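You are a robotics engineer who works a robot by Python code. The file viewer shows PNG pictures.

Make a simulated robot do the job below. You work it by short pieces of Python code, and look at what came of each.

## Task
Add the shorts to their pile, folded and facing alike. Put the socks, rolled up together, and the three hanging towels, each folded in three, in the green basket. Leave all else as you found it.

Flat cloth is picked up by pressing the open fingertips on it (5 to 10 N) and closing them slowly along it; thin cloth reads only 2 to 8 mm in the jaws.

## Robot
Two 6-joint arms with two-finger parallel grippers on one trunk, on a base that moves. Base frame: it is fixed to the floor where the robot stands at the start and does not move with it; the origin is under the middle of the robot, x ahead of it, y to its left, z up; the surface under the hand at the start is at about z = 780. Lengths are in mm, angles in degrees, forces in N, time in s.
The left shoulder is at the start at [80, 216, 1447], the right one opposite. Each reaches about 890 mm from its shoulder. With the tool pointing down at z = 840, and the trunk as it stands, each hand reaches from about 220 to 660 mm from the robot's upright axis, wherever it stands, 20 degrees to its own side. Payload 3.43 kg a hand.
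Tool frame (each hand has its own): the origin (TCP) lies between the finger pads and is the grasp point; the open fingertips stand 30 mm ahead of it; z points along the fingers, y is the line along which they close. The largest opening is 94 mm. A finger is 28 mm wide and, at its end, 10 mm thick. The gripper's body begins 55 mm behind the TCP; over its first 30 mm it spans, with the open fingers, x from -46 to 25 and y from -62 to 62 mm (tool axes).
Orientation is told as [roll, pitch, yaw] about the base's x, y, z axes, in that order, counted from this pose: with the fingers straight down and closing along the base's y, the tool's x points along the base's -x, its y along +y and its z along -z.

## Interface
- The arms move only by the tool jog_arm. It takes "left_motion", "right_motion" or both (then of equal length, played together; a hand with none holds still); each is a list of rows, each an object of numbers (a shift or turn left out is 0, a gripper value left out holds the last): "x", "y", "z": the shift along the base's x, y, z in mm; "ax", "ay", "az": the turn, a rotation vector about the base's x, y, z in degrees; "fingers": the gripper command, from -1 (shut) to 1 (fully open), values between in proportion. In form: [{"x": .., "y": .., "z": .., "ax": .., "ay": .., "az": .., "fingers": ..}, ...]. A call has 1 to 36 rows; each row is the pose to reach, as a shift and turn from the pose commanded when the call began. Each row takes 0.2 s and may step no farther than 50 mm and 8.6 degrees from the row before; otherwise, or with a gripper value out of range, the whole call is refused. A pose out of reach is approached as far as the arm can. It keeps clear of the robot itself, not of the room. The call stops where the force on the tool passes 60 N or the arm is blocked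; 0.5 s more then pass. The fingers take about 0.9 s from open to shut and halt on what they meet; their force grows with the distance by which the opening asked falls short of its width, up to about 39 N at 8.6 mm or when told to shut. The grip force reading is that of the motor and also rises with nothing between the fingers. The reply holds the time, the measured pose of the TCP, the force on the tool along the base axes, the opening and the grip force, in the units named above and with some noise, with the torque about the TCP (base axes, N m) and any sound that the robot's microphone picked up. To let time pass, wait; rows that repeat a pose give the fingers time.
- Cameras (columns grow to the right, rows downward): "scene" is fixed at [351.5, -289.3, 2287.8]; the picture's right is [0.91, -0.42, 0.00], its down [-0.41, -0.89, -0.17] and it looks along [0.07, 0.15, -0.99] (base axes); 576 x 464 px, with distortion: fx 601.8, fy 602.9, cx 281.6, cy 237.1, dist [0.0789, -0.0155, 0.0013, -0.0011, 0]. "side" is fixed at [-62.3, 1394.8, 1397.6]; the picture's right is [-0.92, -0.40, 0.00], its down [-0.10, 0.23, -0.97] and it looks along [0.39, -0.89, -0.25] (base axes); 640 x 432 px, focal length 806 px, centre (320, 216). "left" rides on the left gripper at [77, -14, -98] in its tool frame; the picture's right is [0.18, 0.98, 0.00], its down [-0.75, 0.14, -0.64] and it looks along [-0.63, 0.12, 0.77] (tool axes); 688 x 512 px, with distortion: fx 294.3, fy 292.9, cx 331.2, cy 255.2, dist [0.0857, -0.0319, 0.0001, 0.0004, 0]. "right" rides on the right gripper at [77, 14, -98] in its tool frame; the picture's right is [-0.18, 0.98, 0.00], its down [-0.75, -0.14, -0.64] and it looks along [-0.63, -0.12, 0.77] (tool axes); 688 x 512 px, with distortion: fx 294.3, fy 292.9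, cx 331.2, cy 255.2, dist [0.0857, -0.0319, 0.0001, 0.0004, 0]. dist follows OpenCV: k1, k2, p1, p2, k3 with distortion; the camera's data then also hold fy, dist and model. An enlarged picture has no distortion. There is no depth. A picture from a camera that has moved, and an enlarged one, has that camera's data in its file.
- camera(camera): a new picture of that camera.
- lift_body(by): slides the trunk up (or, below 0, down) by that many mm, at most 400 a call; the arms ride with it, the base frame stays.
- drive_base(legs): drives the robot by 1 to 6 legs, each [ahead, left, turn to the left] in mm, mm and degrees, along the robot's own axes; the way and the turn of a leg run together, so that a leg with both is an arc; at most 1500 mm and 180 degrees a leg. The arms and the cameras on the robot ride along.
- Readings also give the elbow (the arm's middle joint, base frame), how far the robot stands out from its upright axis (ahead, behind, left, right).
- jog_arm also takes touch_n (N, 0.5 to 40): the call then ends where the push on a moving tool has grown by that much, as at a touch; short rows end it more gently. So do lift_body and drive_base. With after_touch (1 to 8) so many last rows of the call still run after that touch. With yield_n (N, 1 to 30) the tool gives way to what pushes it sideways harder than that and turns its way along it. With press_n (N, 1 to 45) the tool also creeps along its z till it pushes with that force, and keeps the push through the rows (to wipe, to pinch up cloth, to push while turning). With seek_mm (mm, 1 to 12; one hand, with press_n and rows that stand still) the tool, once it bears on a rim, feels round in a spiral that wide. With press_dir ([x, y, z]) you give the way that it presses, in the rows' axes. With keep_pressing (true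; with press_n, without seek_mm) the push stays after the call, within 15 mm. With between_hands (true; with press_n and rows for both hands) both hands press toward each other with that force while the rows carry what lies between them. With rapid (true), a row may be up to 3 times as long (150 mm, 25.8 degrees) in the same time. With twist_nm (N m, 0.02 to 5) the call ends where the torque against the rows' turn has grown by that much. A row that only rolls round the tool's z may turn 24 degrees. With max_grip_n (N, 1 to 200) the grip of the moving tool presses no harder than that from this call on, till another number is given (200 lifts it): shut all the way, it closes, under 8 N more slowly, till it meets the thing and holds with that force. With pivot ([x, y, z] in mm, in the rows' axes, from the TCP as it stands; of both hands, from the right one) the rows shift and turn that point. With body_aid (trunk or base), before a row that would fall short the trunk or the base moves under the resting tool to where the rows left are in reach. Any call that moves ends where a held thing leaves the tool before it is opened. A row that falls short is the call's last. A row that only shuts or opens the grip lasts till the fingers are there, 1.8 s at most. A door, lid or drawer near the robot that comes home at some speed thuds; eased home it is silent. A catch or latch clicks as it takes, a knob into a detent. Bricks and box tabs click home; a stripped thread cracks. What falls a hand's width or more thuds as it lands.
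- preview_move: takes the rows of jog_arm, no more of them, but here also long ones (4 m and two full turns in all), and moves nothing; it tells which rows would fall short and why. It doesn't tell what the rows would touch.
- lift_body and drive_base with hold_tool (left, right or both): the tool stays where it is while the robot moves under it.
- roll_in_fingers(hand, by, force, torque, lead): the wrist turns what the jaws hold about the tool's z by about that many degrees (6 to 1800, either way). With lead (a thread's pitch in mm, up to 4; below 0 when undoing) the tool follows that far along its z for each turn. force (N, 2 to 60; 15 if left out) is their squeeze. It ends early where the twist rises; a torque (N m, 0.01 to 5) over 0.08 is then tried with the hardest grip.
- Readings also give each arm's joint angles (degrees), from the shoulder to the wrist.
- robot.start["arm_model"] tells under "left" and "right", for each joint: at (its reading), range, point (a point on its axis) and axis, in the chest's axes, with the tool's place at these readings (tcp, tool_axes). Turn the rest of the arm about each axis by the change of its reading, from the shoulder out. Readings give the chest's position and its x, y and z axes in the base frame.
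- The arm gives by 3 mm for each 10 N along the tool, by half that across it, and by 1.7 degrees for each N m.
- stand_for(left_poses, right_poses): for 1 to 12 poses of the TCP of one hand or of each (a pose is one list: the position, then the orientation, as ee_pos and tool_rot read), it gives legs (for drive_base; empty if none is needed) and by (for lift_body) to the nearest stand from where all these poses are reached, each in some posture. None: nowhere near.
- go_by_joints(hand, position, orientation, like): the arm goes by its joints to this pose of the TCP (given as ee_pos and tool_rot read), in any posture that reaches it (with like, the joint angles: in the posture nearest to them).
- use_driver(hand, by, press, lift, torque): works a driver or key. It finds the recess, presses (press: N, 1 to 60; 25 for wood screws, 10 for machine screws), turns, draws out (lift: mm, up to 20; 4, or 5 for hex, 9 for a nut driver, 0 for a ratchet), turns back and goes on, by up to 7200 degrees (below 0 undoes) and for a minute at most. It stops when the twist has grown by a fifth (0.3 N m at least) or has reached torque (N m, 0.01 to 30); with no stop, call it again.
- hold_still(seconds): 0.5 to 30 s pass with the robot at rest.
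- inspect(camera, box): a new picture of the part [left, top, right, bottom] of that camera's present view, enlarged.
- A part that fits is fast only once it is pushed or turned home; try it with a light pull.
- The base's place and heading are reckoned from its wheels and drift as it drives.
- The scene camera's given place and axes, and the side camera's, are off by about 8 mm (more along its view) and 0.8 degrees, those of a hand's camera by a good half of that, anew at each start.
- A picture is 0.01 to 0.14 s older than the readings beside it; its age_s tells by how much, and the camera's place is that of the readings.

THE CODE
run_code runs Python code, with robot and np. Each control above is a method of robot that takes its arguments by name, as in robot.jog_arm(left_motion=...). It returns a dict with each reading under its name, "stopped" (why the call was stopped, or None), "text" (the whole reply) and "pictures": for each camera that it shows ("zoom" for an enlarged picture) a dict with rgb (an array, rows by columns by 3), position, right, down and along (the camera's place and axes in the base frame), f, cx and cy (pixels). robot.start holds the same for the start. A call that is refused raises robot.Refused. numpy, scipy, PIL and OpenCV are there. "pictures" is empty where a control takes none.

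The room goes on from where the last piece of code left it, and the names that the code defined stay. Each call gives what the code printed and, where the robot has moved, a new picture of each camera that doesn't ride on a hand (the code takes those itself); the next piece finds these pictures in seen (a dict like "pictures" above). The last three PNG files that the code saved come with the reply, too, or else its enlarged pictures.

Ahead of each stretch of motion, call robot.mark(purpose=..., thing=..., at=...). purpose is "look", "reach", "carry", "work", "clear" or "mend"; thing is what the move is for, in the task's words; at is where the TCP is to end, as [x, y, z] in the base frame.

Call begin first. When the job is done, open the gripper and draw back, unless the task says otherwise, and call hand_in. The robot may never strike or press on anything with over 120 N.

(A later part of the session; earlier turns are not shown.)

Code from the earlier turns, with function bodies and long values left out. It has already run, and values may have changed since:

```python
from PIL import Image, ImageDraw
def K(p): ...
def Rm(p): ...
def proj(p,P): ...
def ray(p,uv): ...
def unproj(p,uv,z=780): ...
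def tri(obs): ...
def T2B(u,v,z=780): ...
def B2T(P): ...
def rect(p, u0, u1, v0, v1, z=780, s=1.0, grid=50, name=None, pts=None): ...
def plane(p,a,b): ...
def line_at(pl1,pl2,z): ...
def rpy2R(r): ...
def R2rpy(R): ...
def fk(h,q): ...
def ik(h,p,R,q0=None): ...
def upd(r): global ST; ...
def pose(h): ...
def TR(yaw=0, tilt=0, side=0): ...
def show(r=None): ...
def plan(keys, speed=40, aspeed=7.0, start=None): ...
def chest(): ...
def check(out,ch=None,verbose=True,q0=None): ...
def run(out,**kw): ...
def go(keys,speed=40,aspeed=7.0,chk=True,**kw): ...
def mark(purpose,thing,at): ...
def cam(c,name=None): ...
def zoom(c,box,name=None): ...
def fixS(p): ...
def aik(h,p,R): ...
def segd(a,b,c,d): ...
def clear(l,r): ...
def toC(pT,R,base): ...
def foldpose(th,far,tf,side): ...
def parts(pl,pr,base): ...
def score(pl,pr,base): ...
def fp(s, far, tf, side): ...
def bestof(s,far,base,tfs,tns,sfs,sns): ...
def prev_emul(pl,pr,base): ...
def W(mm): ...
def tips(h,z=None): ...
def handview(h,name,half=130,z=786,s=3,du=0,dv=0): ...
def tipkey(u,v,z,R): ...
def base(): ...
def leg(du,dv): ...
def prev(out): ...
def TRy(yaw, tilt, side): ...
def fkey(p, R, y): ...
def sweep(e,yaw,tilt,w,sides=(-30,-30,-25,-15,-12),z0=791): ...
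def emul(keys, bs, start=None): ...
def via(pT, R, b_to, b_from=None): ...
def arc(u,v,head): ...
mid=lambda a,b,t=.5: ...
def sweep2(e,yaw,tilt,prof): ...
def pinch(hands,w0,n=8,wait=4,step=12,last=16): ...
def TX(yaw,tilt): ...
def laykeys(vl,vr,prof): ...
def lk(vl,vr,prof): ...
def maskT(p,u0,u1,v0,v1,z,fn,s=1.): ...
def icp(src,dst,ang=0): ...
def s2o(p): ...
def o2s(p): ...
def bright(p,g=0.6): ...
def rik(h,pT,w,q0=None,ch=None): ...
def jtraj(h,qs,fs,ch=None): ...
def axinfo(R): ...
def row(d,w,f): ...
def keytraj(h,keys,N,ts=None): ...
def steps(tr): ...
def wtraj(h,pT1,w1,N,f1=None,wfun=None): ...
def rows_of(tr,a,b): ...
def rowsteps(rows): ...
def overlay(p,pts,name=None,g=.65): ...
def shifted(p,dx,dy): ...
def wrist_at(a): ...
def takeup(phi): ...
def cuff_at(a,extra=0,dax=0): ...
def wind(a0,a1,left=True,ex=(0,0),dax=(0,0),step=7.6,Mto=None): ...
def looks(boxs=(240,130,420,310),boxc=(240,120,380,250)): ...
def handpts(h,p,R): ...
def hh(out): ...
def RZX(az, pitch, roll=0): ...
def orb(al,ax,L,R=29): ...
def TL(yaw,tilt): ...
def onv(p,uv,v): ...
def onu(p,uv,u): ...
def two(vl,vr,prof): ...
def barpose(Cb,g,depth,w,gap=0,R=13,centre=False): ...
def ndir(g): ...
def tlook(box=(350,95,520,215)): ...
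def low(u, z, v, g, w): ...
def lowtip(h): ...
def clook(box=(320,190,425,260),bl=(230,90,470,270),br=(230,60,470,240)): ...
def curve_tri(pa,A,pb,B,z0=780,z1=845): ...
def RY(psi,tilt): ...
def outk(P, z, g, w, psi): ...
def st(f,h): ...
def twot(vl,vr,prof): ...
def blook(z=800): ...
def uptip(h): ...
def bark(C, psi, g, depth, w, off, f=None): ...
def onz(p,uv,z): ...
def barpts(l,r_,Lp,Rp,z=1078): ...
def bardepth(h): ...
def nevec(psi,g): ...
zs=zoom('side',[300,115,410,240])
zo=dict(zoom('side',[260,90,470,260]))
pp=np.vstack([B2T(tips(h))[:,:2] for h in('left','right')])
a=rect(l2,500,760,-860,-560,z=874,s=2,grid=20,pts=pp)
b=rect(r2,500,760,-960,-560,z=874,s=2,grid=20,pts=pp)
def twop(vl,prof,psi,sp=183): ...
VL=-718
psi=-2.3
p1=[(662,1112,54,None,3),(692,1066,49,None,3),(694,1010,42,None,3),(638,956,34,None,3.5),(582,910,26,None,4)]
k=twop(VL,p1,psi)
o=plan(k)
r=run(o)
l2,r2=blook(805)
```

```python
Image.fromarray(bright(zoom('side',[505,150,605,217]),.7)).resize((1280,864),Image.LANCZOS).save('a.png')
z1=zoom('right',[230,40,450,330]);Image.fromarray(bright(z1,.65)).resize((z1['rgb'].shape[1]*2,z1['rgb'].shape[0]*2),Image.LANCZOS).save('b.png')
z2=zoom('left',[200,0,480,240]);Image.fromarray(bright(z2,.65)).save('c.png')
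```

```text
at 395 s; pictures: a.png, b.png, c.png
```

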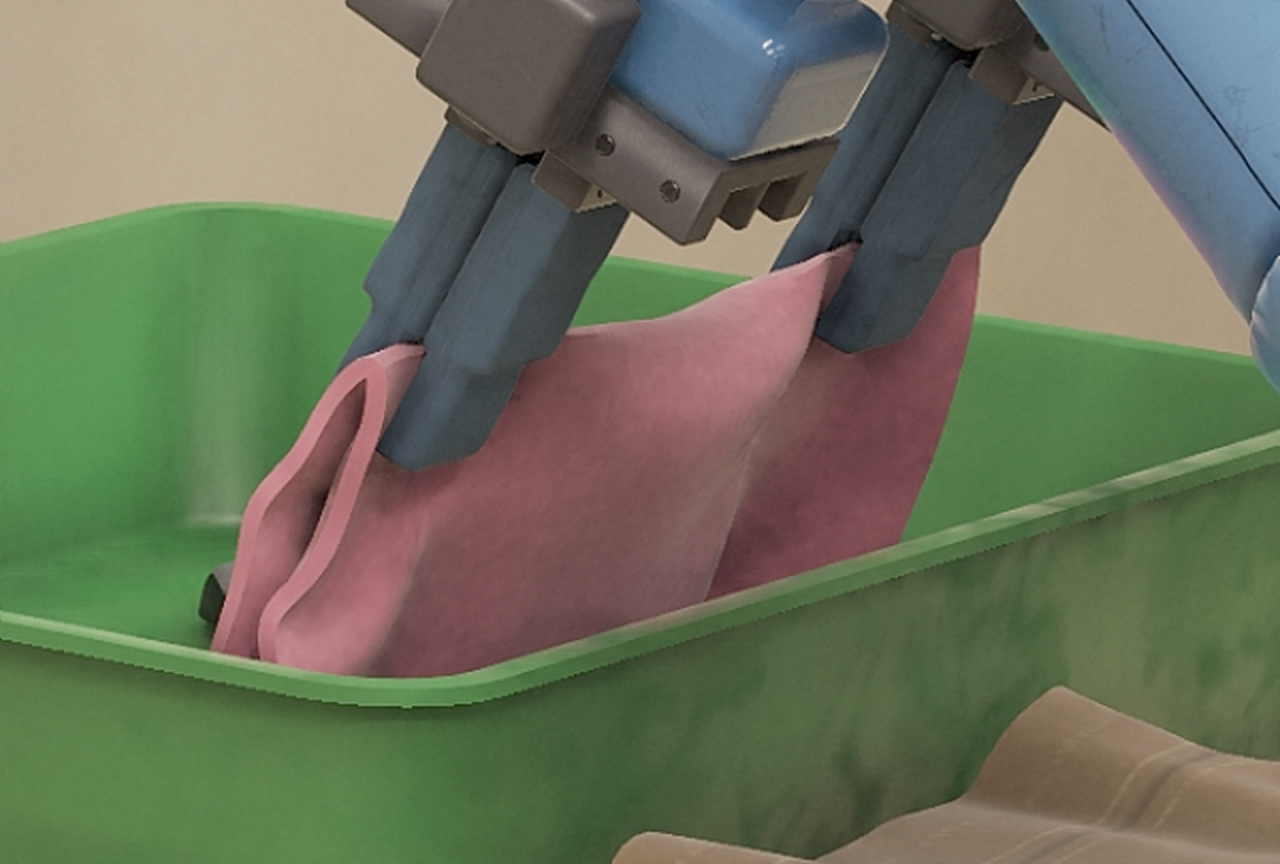

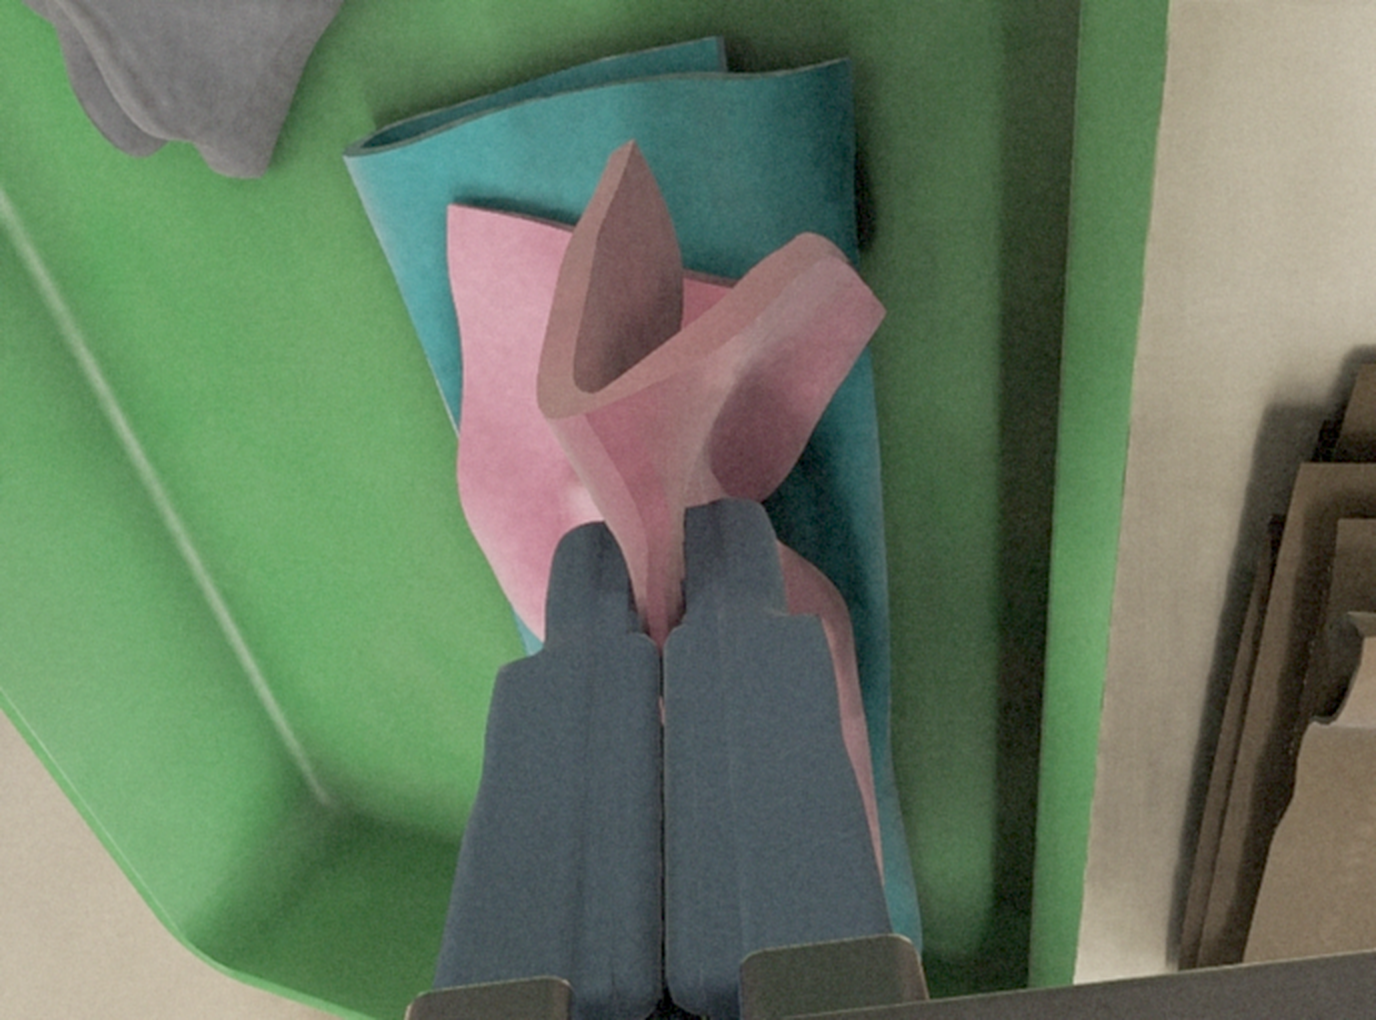

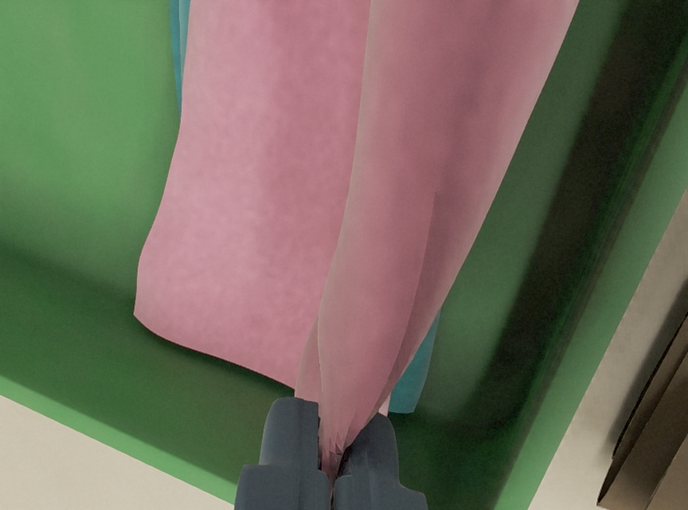

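```python
k1=twop(VL,[(625,955,34,None,3)],psi,189);k2=twop(VL,[(688,1022,43,None,4)],psi,195)
k={h:k1[h]+k2[h] for h in k1}
mark('mend','pink towel',k['left'][-1][0])
r=go(k);show(r)
l2,r2=tlook([470,110,620,212])
```

```text
t=396.8 stopped=None
 left T[ 668.6 -720.2 1043.6] rpyT[-42.8   0.3  87.4] F_T[-0.7 -2.8  1. ] w=5.3 gf=28.5 q=[-21  30   0 102 -13 -90 105]
 right T[ 660.8 -912.8 1044.2] rpyT[-43.    0.3  87.9] F_T[ 1.3  1.2 -0.5] w=4.9 gf=38.6 q=[ -9  26   0 108  -7 -91 -83]
 base T[   1.9 -744.2] head -1.3 chest z 1311
at 397 s; pictures: scene, side, a.png, c.png
```

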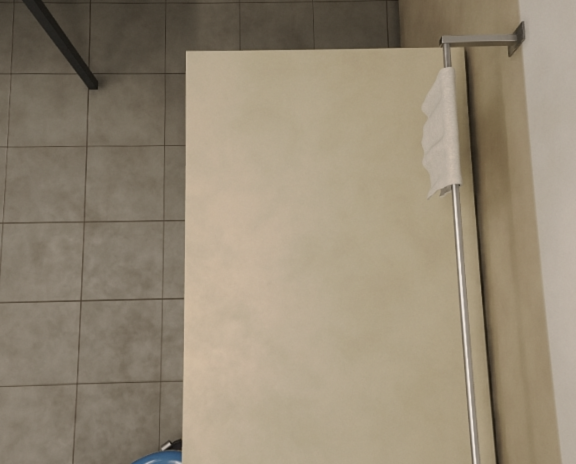

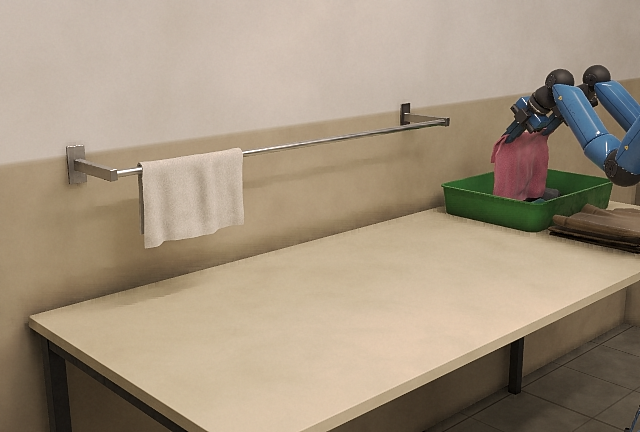

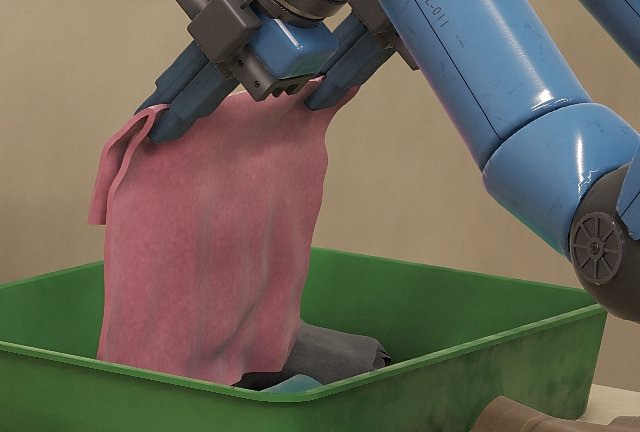

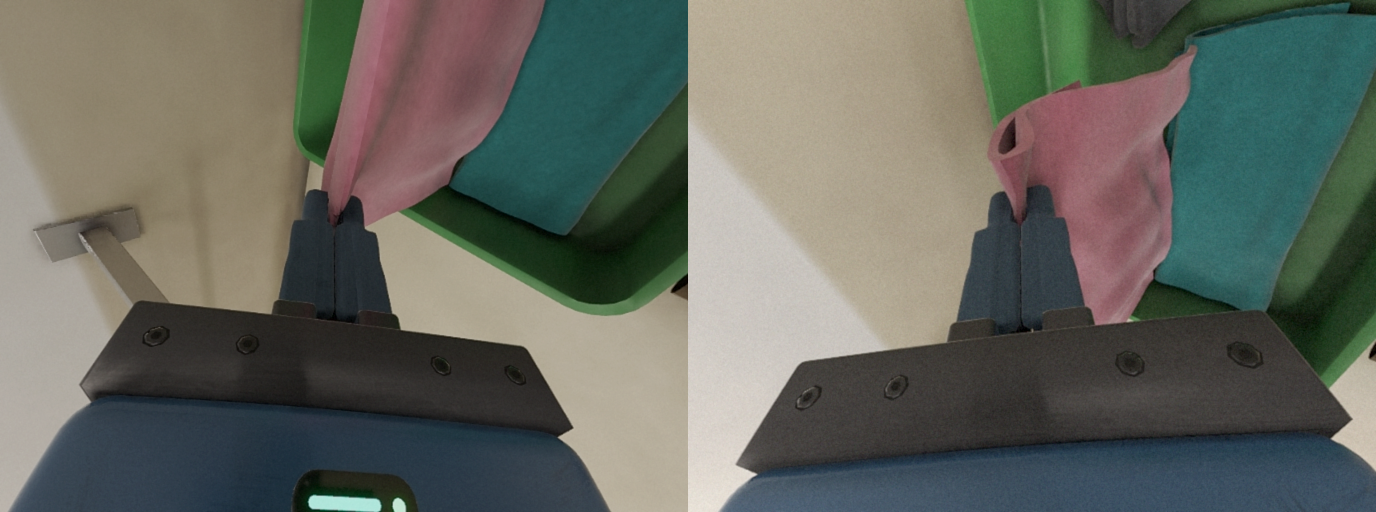

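```python
p1=[(686,1004,42,None,2),(634,952,34,None,3.5),(580,906,26,None,4)]
k=twop(VL,p1,psi,194)
mark('carry','pink towel',k['left'][-1][0])
r=go(k);show(r)
l2,r2=blook(805)
z1=zoom('right',[230,40,450,330]);Image.fromarray(bright(z1,.65)).save('a.png')
```

```text
t=399.6 stopped=None
 left T[ 566.6 -715.2  933.9] rpyT[-26.8  -0.1  87.7] F_T[-0.4 -4.6  0. ] w=5.3 gf=28.5 q=[-24  16   0 107 -10 -98 109]
 right T[ 557.7 -908.4  933.7] rpyT[-26.6  -0.4  87.5] F_T[ 1.2  1.1 -1.2] w=4.9 gf=38.9 q=[-10  12   0 113  -5 -99 -81]
 base T[   1.9 -744.1] head -1.3 chest z 1311
at 400 s; pictures: scene, side, c.png, b.png, a.png
```

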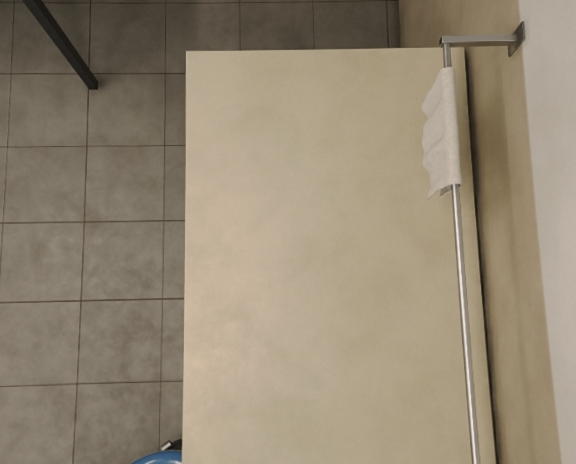

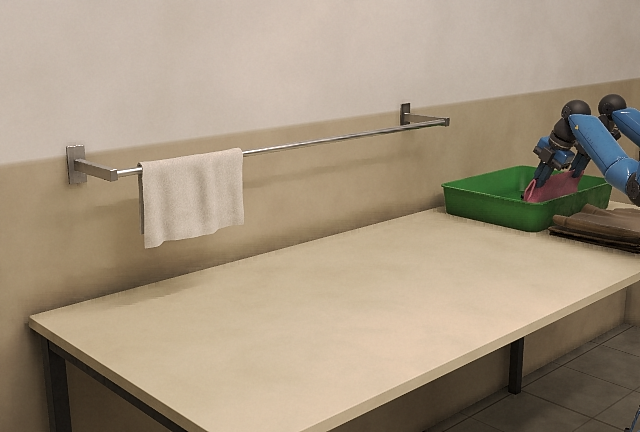

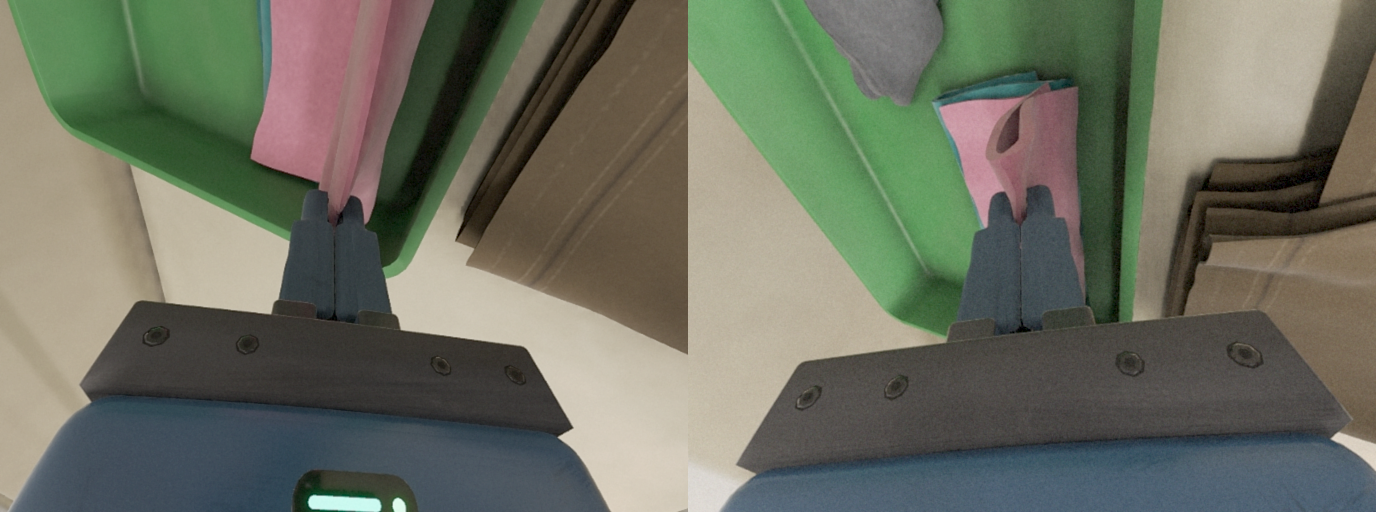

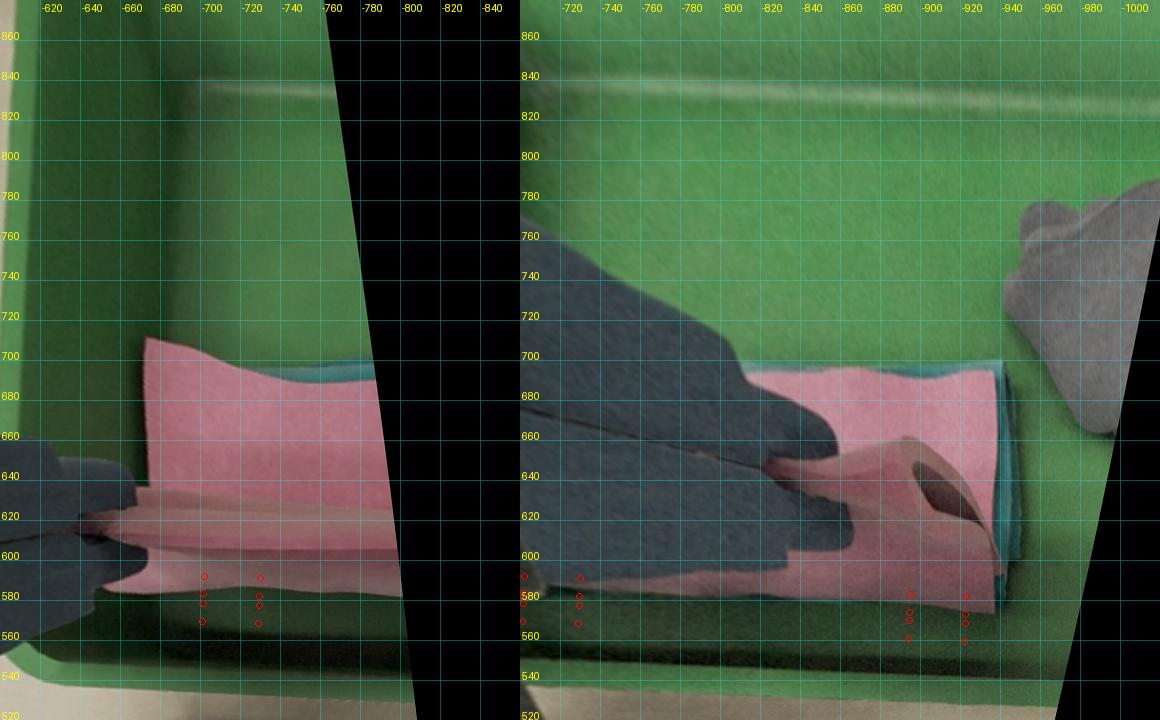

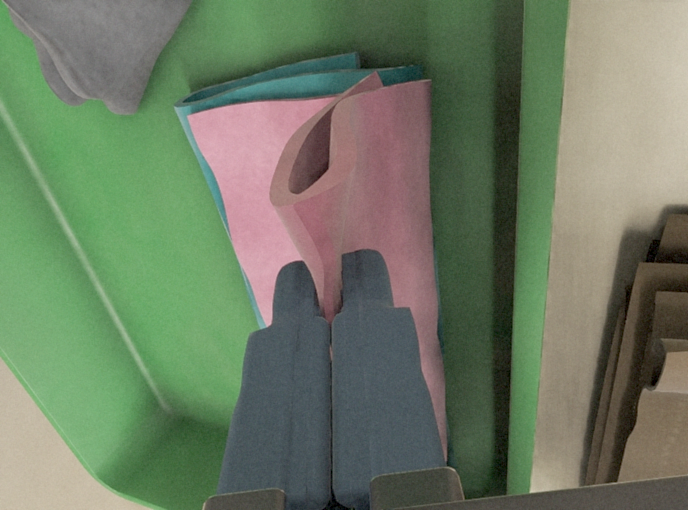

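```python
p2=[(587,874,23,None,2.5),(619,849,20,None,3),(654,831,17,None,3),(680,823,16,None,3)]
k=twop(VL,p2,-1.8,193)
mark('work','pink towel',k['left'][-1][0])
r=go(k);show(r)
l2,r2=blook(815)
z1=zoom('right',[230,20,660,330]);Image.fromarray(bright(z1,.65)).save('a.png')
```

```text
t=403.1 stopped=None
 left T[ 671.5 -719.3  851.8] rpyT[-15.9  -0.2  88.4] F_T[-0.5 -4.   1.1] w=5.3 gf=28.3 q=[-18  35   0  64  -5 -84 108]
 right T[ 666.2 -912.5  852.3] rpyT[-16.    0.1  88.2] F_T[2.1 2.8 0.5] w=4.9 gf=38.8 q=[ -7  30   0  72  -2 -86 -83]
 base T[   1.9 -744.1] head -1.3 chest z 1311
at 403 s; pictures: scene, side, c.png, b.png, a.png
```

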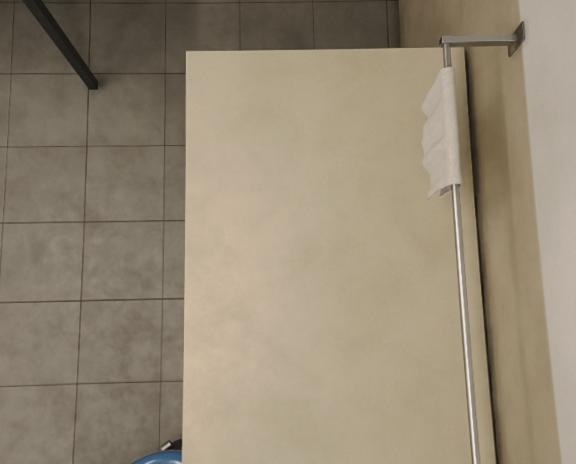

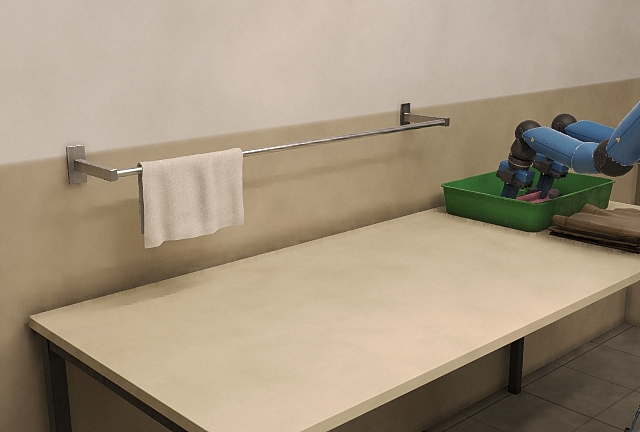

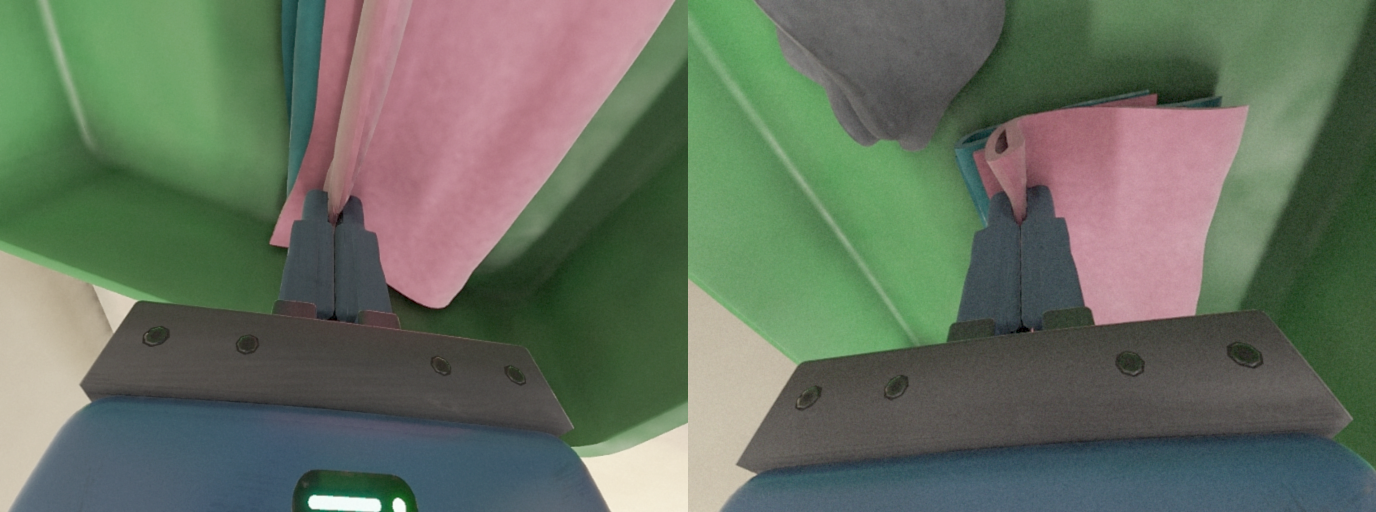

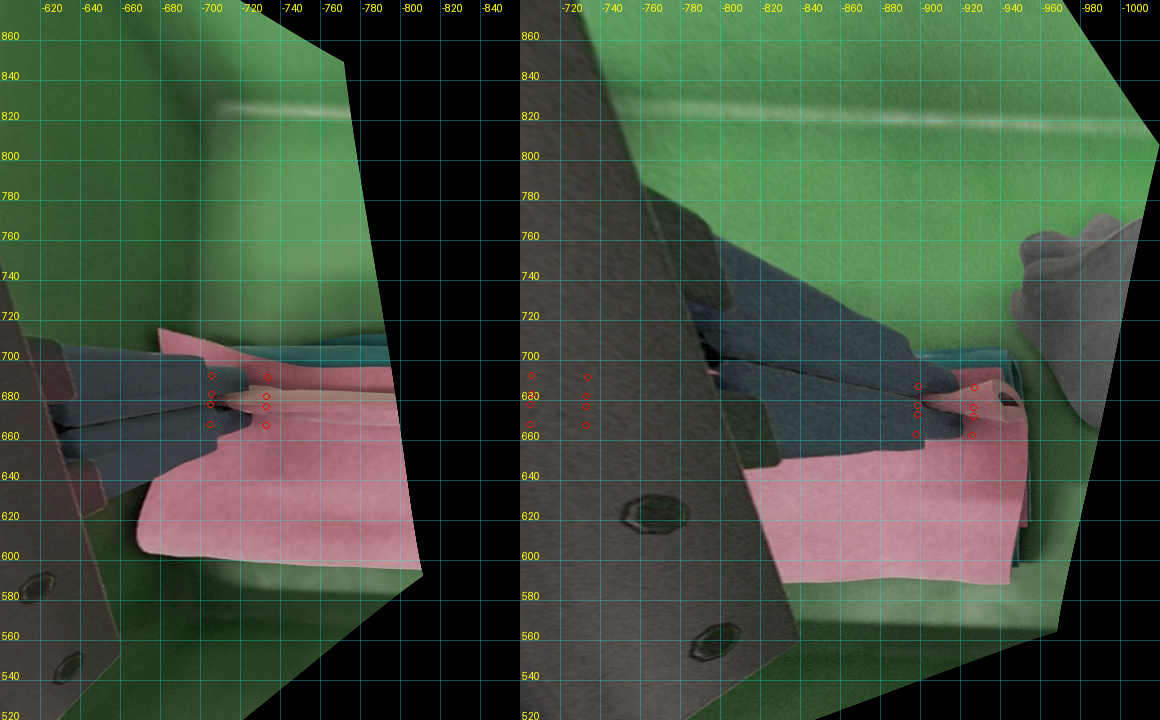

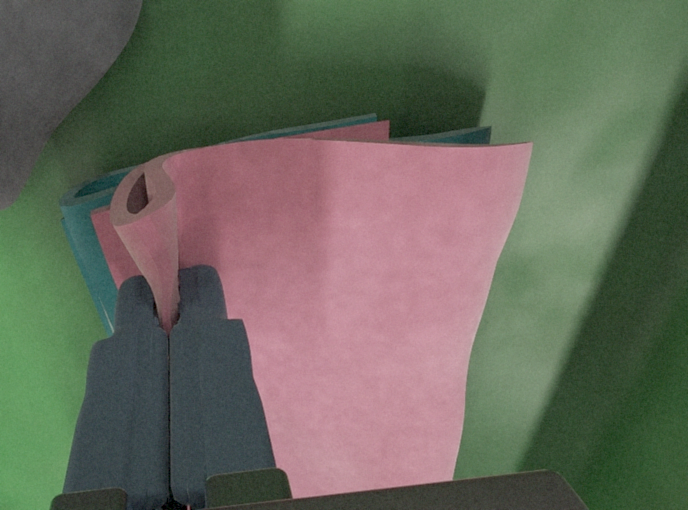

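```python
k=twop(VL,[(682,824,16,W(24),2.5),(692,829,16,W(26),1.5),(716,835,18,W(28),2.5),(722,860,22,W(32),1.5),(700,925,32,W(50),2),(672,985,44,W(70),2)],-1.8,193)
mark('clear','pink towel',k['left'][-1][0])
r=go(k);show(r)
l2,r2=blook(815)
Image.fromarray(bright(zoom('side',[480,160,580,227]),.7)).save('a.png')
```

```text
t=406.7 stopped=None
 left T[ 650.7 -716.5 1005.5] rpyT[-43.7   0.   88.3] F_T[-2.3  0.3 -0.5] w=69.5 gf=0.1 q=[-22  24   0 103 -15 -85 107]
 right T[ 644.3 -912.1 1005.5] rpyT[-43.5   0.3  88.1] F_T[ 1.7 -3.  -0.6] w=70.3 gf=0.0 q=[ -9  20   0 109  -7 -86 -83]
 base T[   1.9 -744.1] head -1.3 chest z 1311
at 407 s; pictures: scene, side, c.png, b.png, a.png
```

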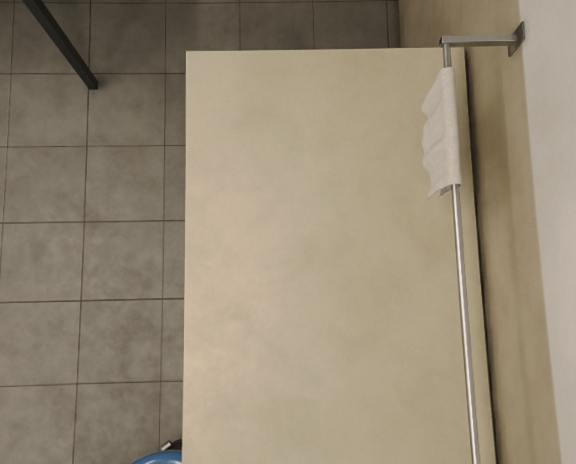

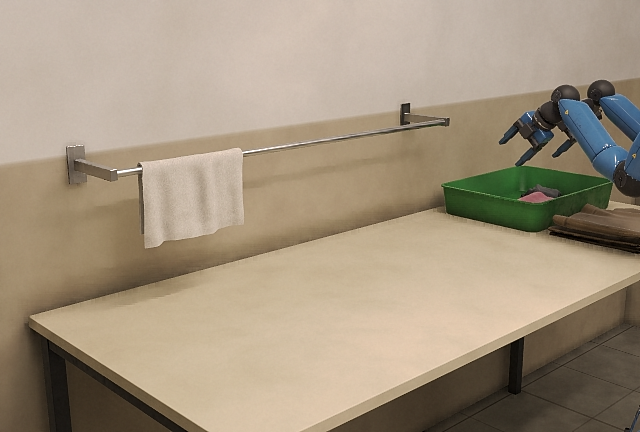

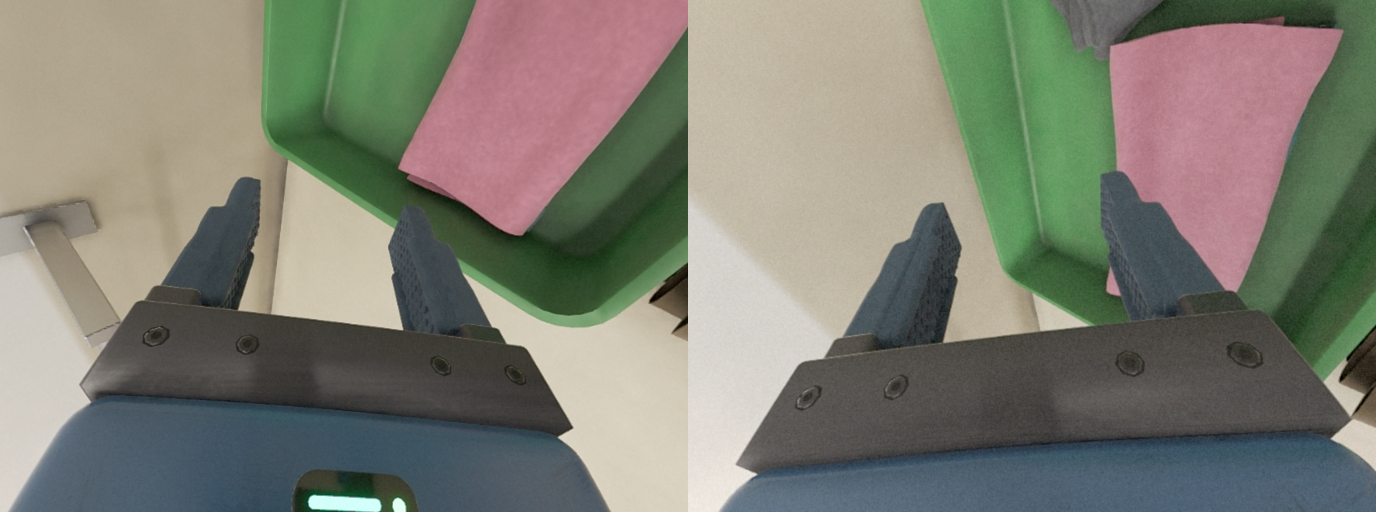

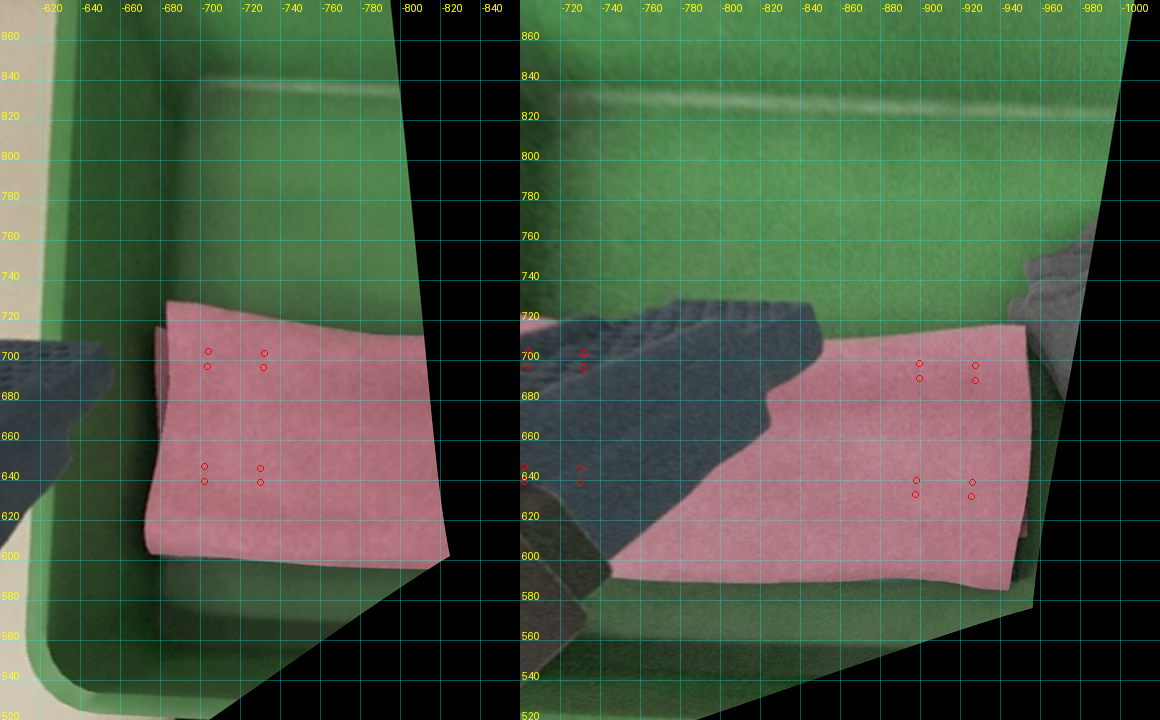

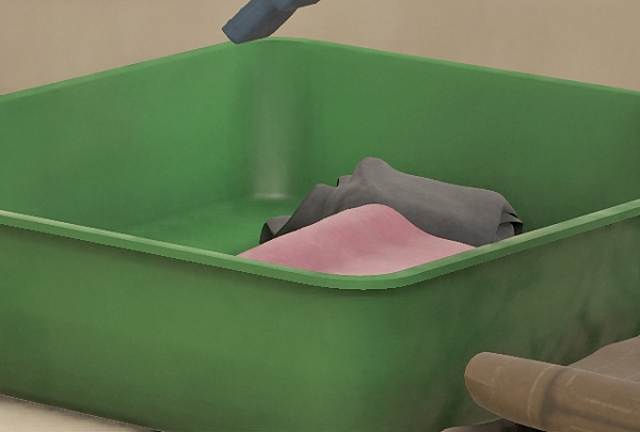

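```python
sc=fixS(cam('scene'));sd=cam('side')
print('table corners',np.round(onz(sc,(186,51),780)),np.round(onz(sc,(465,48),780)))
print('side: back-left corner',np.round(onz(sd,(29,316),780)))
for uv in((45,345),(66,345),(62,428)): print(uv,np.round(onu(sd,uv,900)))
print('mid leg',np.round(onz(sd,(517,394),0)))
print('base outline at v=-53(odom), z=250', [np.round(onz(sc,uv,250)) for uv in((150,237),(184,238),(100,258),(75,365))])
Image.fromarray(bright(zoom('side',[0,280,400,432]),.6)).save('a.png')
```

```text
table corners [210. 642. 780.] [952. 644. 780.]
side: back-left corner [923. 649. 780.]
(45, 345) [900. 631. 718.]
(66, 345) [900. 586. 705.]
(62, 428) [900. 610. 519.]
mid leg [  908. -1132.     0.]
base outline at v=-53(odom), z=250 [array([ 16., 235., 250.]), array([131., 230., 250.]), array([-149.,  165.,  250.]), array([-214., -186.,  250.])]
at 407 s; pictures: a.png
```

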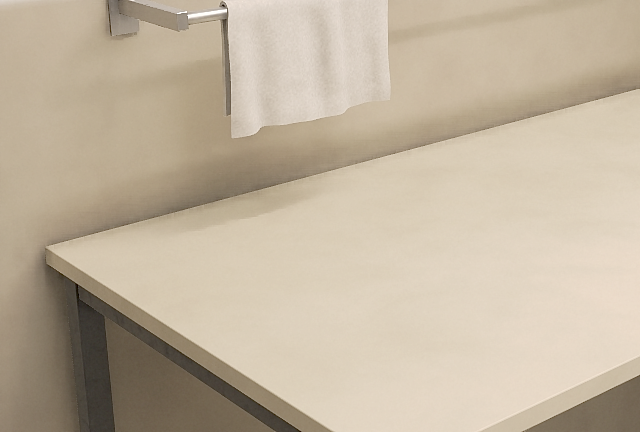

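```python
CBw={'left':(822,375,1078.5),'right':(815,190,1078.5)}
kk={h:[((CBw[h][0]-105,CBw[h][1],1082),RY(-2.5,45)),bark(CBw[h],-2.5,45,-8,94,-25),bark(CBw[h],-2.5,45,63,94,-29),bark(CBw[h],-2.5,45,-20,94,0)] for h in CBw}
t=emul(kk,(8,205,-1,1311));print(t)
if 'every row' in t:
    mark('reach','white towel',(670,260,1005))
    r=upd(robot.drive_base(legs=[arc(24,222,-0.5)]));show(r)
    sc=fixS(cam('scene'));zt=uptip('left')[:,2].mean()
    a=rect(sc,660,860,30,500,z=zt,s=2.8,grid=20,pts=np.vstack([uptip(h)[:,:2] for h in('left','right')]));b=rect(sc,700,860,30,500,z=1079,s=2.8,grid=20)
    Image.fromarray(np.vstack([a,b])).save('b.png')
    for h in('left','right'): print(h,np.round(uptip(h),1).tolist())
    zs=zoom('side',[110,130,300,258]);Image.fromarray(bright(zs,1.1)).resize((1280,864),Image.LANCZOS).save('a.png')
    l2=cam('left');r2=cam('right');Image.fromarray(np.hstack([bright(l2,1),bright(r2,1)])).save('c.png')
```

```text
every row is in reach
t=412.2 stopped=None
 left T[ 677.3  231.4 1005.6] rpyT[-43.7   0.   88.4] F_T[-1.2  0.8  1.9] w=69.5 gf=0.1 q=[-22  24   0 103 -15 -85 107]
 right T[ 671.    35.5 1005.3] rpyT[-43.5   0.2  88.2] F_T[ 2.5 -1.4 -0.8] w=70.3 gf=0.1 q=[ -9  20   0 109  -7 -86 -83]
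 base T[ 30.2 203.6] head -1.6 chest z 1311
left [[730.7, 243.9, 1014.8], [729.9, 215.9, 1014.8], [723.5, 244.1, 1007.9], [722.7, 216.1, 1007.9]]
right [[724.9, 47.8, 1014.6], [724.0, 19.9, 1014.7], [717.6, 48.0, 1007.7], [716.7, 20.1, 1007.8]]
at 412 s; pictures: scene, side, b.png, a.png, c.png
```

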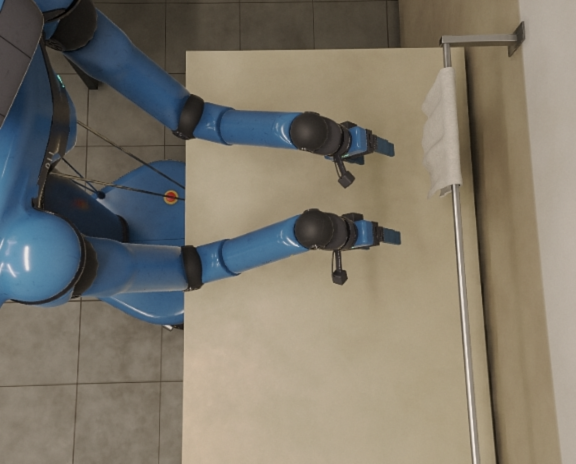

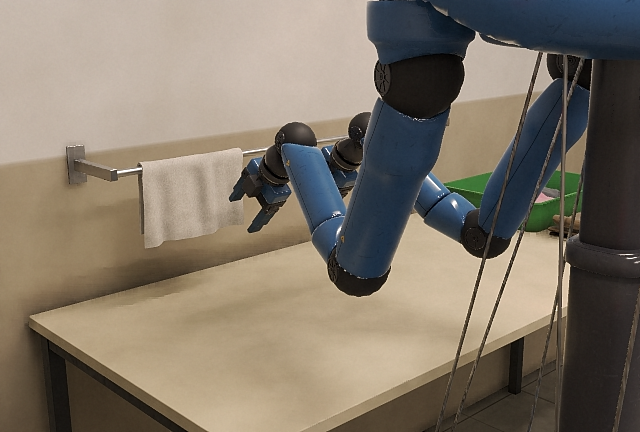

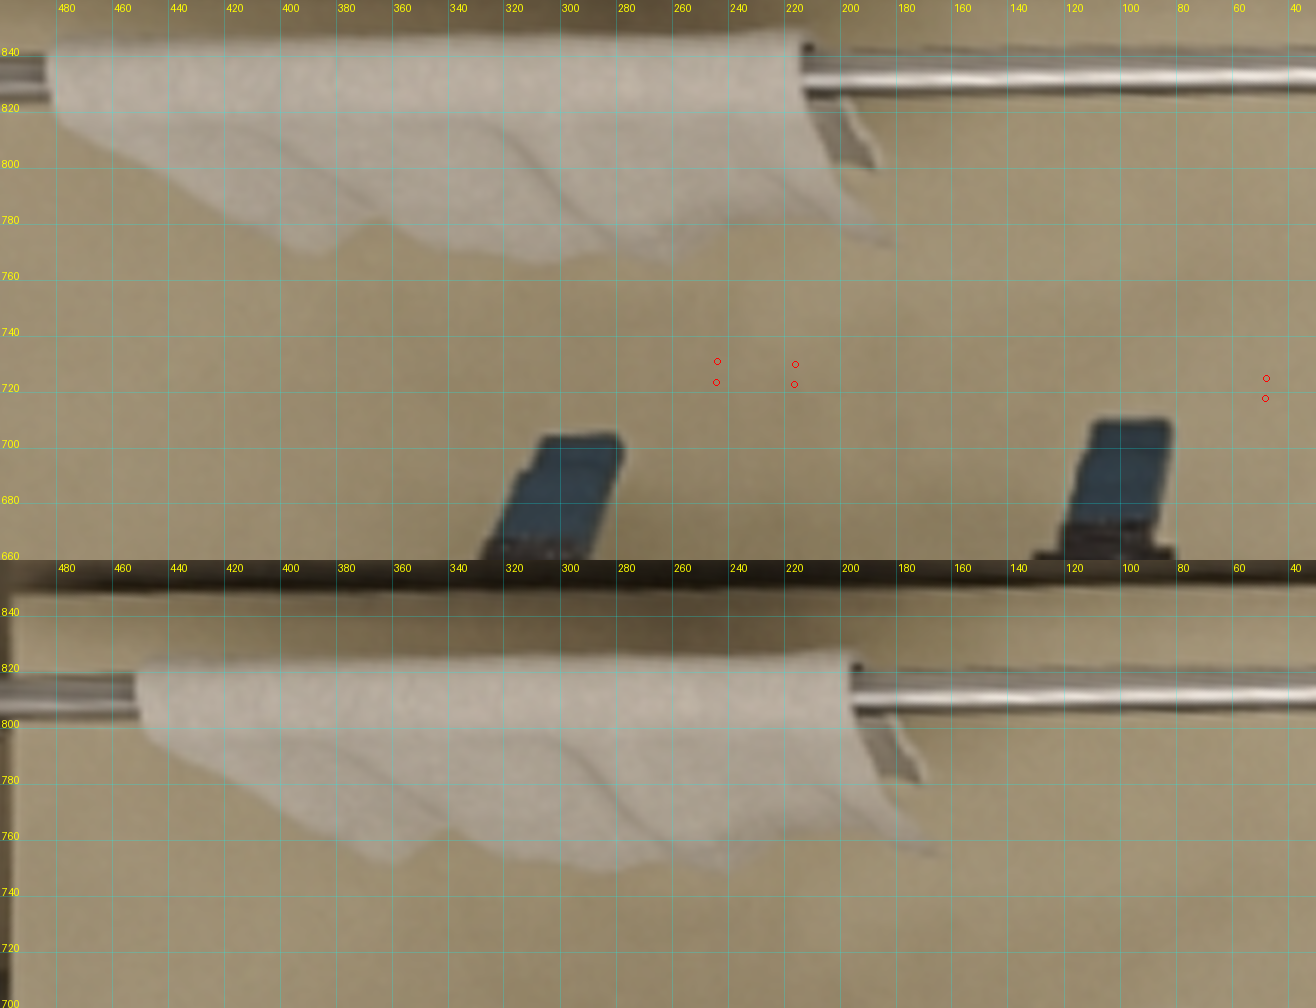

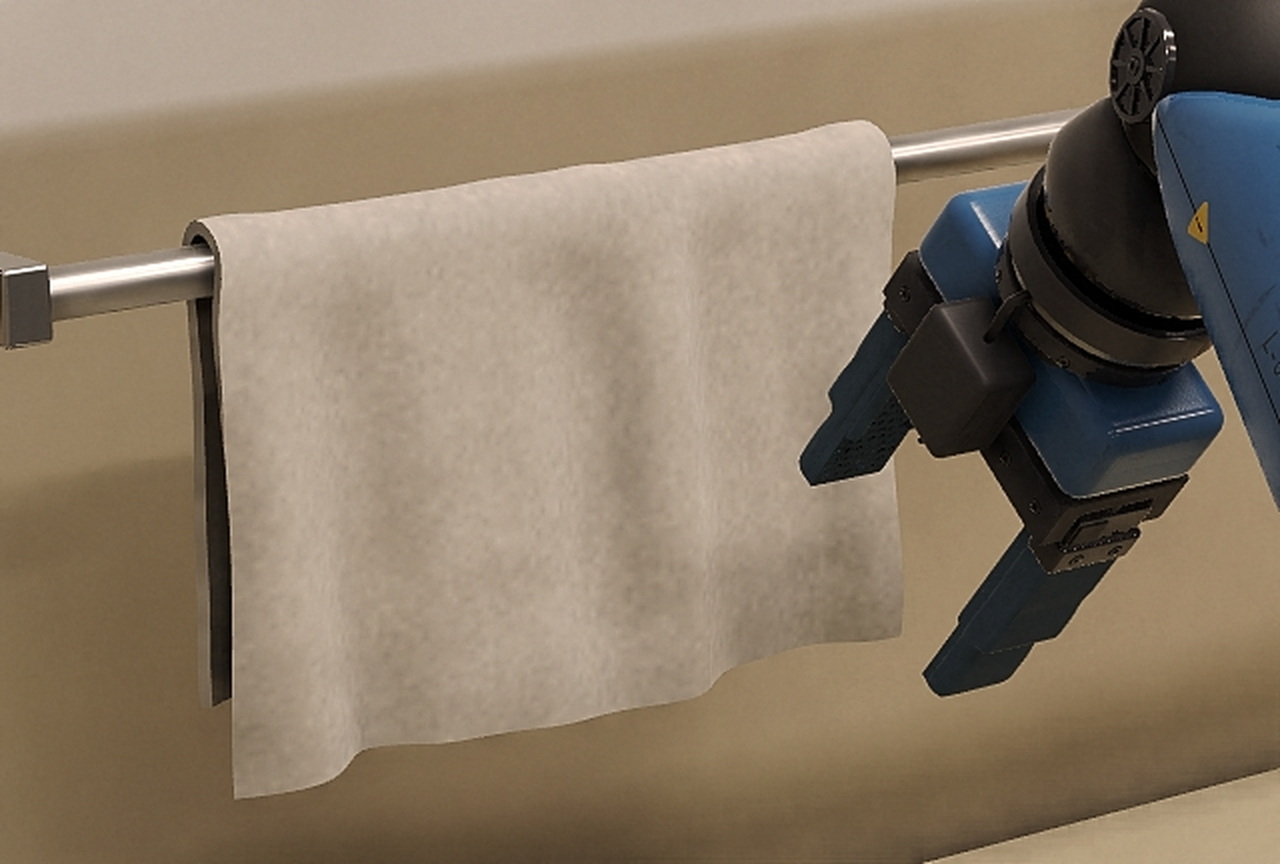

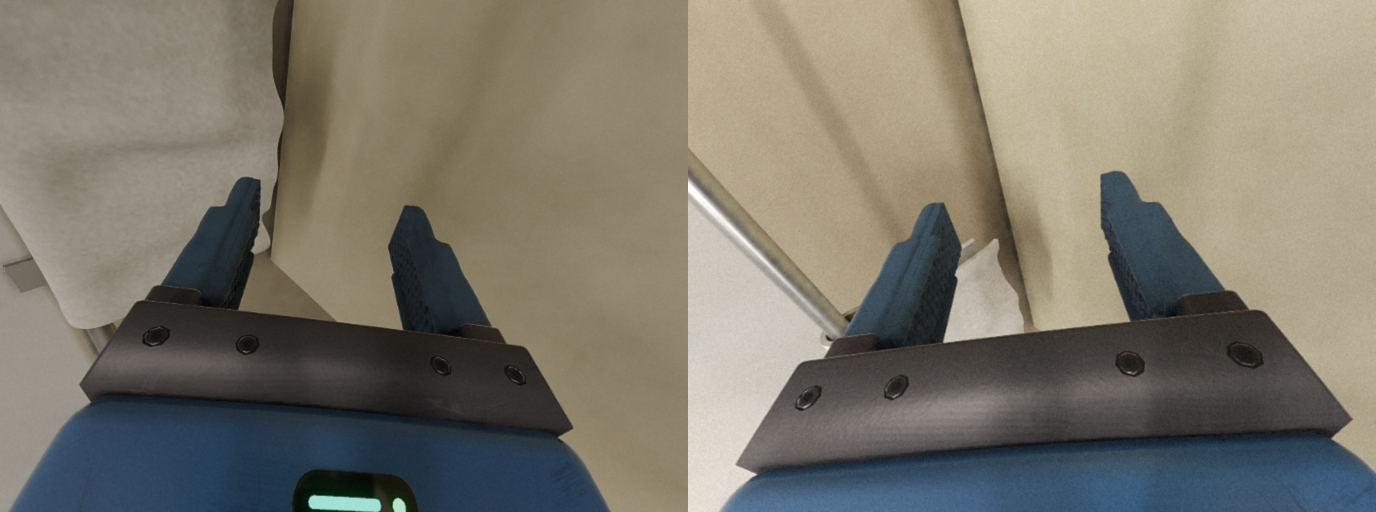

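```python
for nm,uv in(('top',(200,218)),('bar',(200,271))): print(nm,np.round(onv(zs,np.array(uv)/2,452),1))
for nm,uv in(('front',(234,798)),('back',(208,706))): print(nm,np.round(onv(zs,np.array(uv)/2,443),1))
print('rfront',np.round(onv(zs,np.array((902,637))/2,200),1))
psi=-2.5;G=45
CB={'left':(844.5,346,1078.5),'right':(836.6,166,1078.5)}
keys={h:[((CB[h][0]-112,CB[h][1]-32,1072),RY(psi,45),W(80)),bark(CB[h],psi,G,-8,80,23-40)] for h in CB}
k2={h:keys[h]+[bark(CB[h],psi,G,62,80,13-40)] for h in CB}
o2=plan(k2);check(o2);print(hh(o2),prev(o2))
mark('reach','white towel',keys['left'][-1][0])
r=go(keys,speed=35);show(r)
l2,r2=tlook([110,100,320,242])
sc=fixS(cam('scene'))
a=rect(sc,760,860,150,490,z=1079,s=4,grid=10);b=rect(sc,760,860,150,490,z=1105,s=4,grid=10)
Image.fromarray(np.vstack([a,b])).save('b.png')
for h in('left','right'): print(h,np.round(uptip(h),1).tolist())
```

```text
top [ 784.3  452.  1095.9]
bar [ 786.1  452.  1079.6]
front [799.9 443.  911.2]
back [812.6 443.  938. ]
rfront [782.4 200.  921.8]
left rows 8 ik err max 0.0 at 3 qmin [-22.  24.   0.  68. -15. -89.  93.] qmax [ -4.  46.   0. 106.  -2. -69. 107.] elbow zmin 994
right rows 8 ik err max 0.0 at 8 qmin [-21.  20.   0.  57. -16. -90. -83.] qmax [ -9.  51.   0. 109.  -7. -66. -69.] elbow zmin 983
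arm-arm min 180 at 4
[49. 43. 38. 35. 34. 34. 34. 34. 34.] every row is in reach
t=414.8 stopped=None
 left T[ 806.4  348.6 1092.3] rpyT[-45.    0.1  87.4] F_T[-1.3 -0.6  1.3] w=79.8 gf=0.3 q=[ -5  43   0  85  -2 -83  93]
 right T[ 798.8  168.8 1092.7] rpyT[-45.1   0.   87.6] F_T[ 0.9 -1.9 -0.8] w=80.2 gf=0.1 q=[-20  48   0  75 -15 -80 -72]
 base T[ 30.2 203.9] head -1.6 chest z 1311
left [[863.5, 360.1, 1106.3], [862.2, 332.1, 1106.4], [856.4, 360.4, 1099.3], [855.1, 332.4, 1099.3]]
right [[856.0, 180.4, 1107.0], [854.8, 152.4, 1107.0], [848.9, 180.7, 1099.9], [847.7, 152.7, 1099.9]]
at 415 s; pictures: scene, side, a.png, c.png, b.png
```

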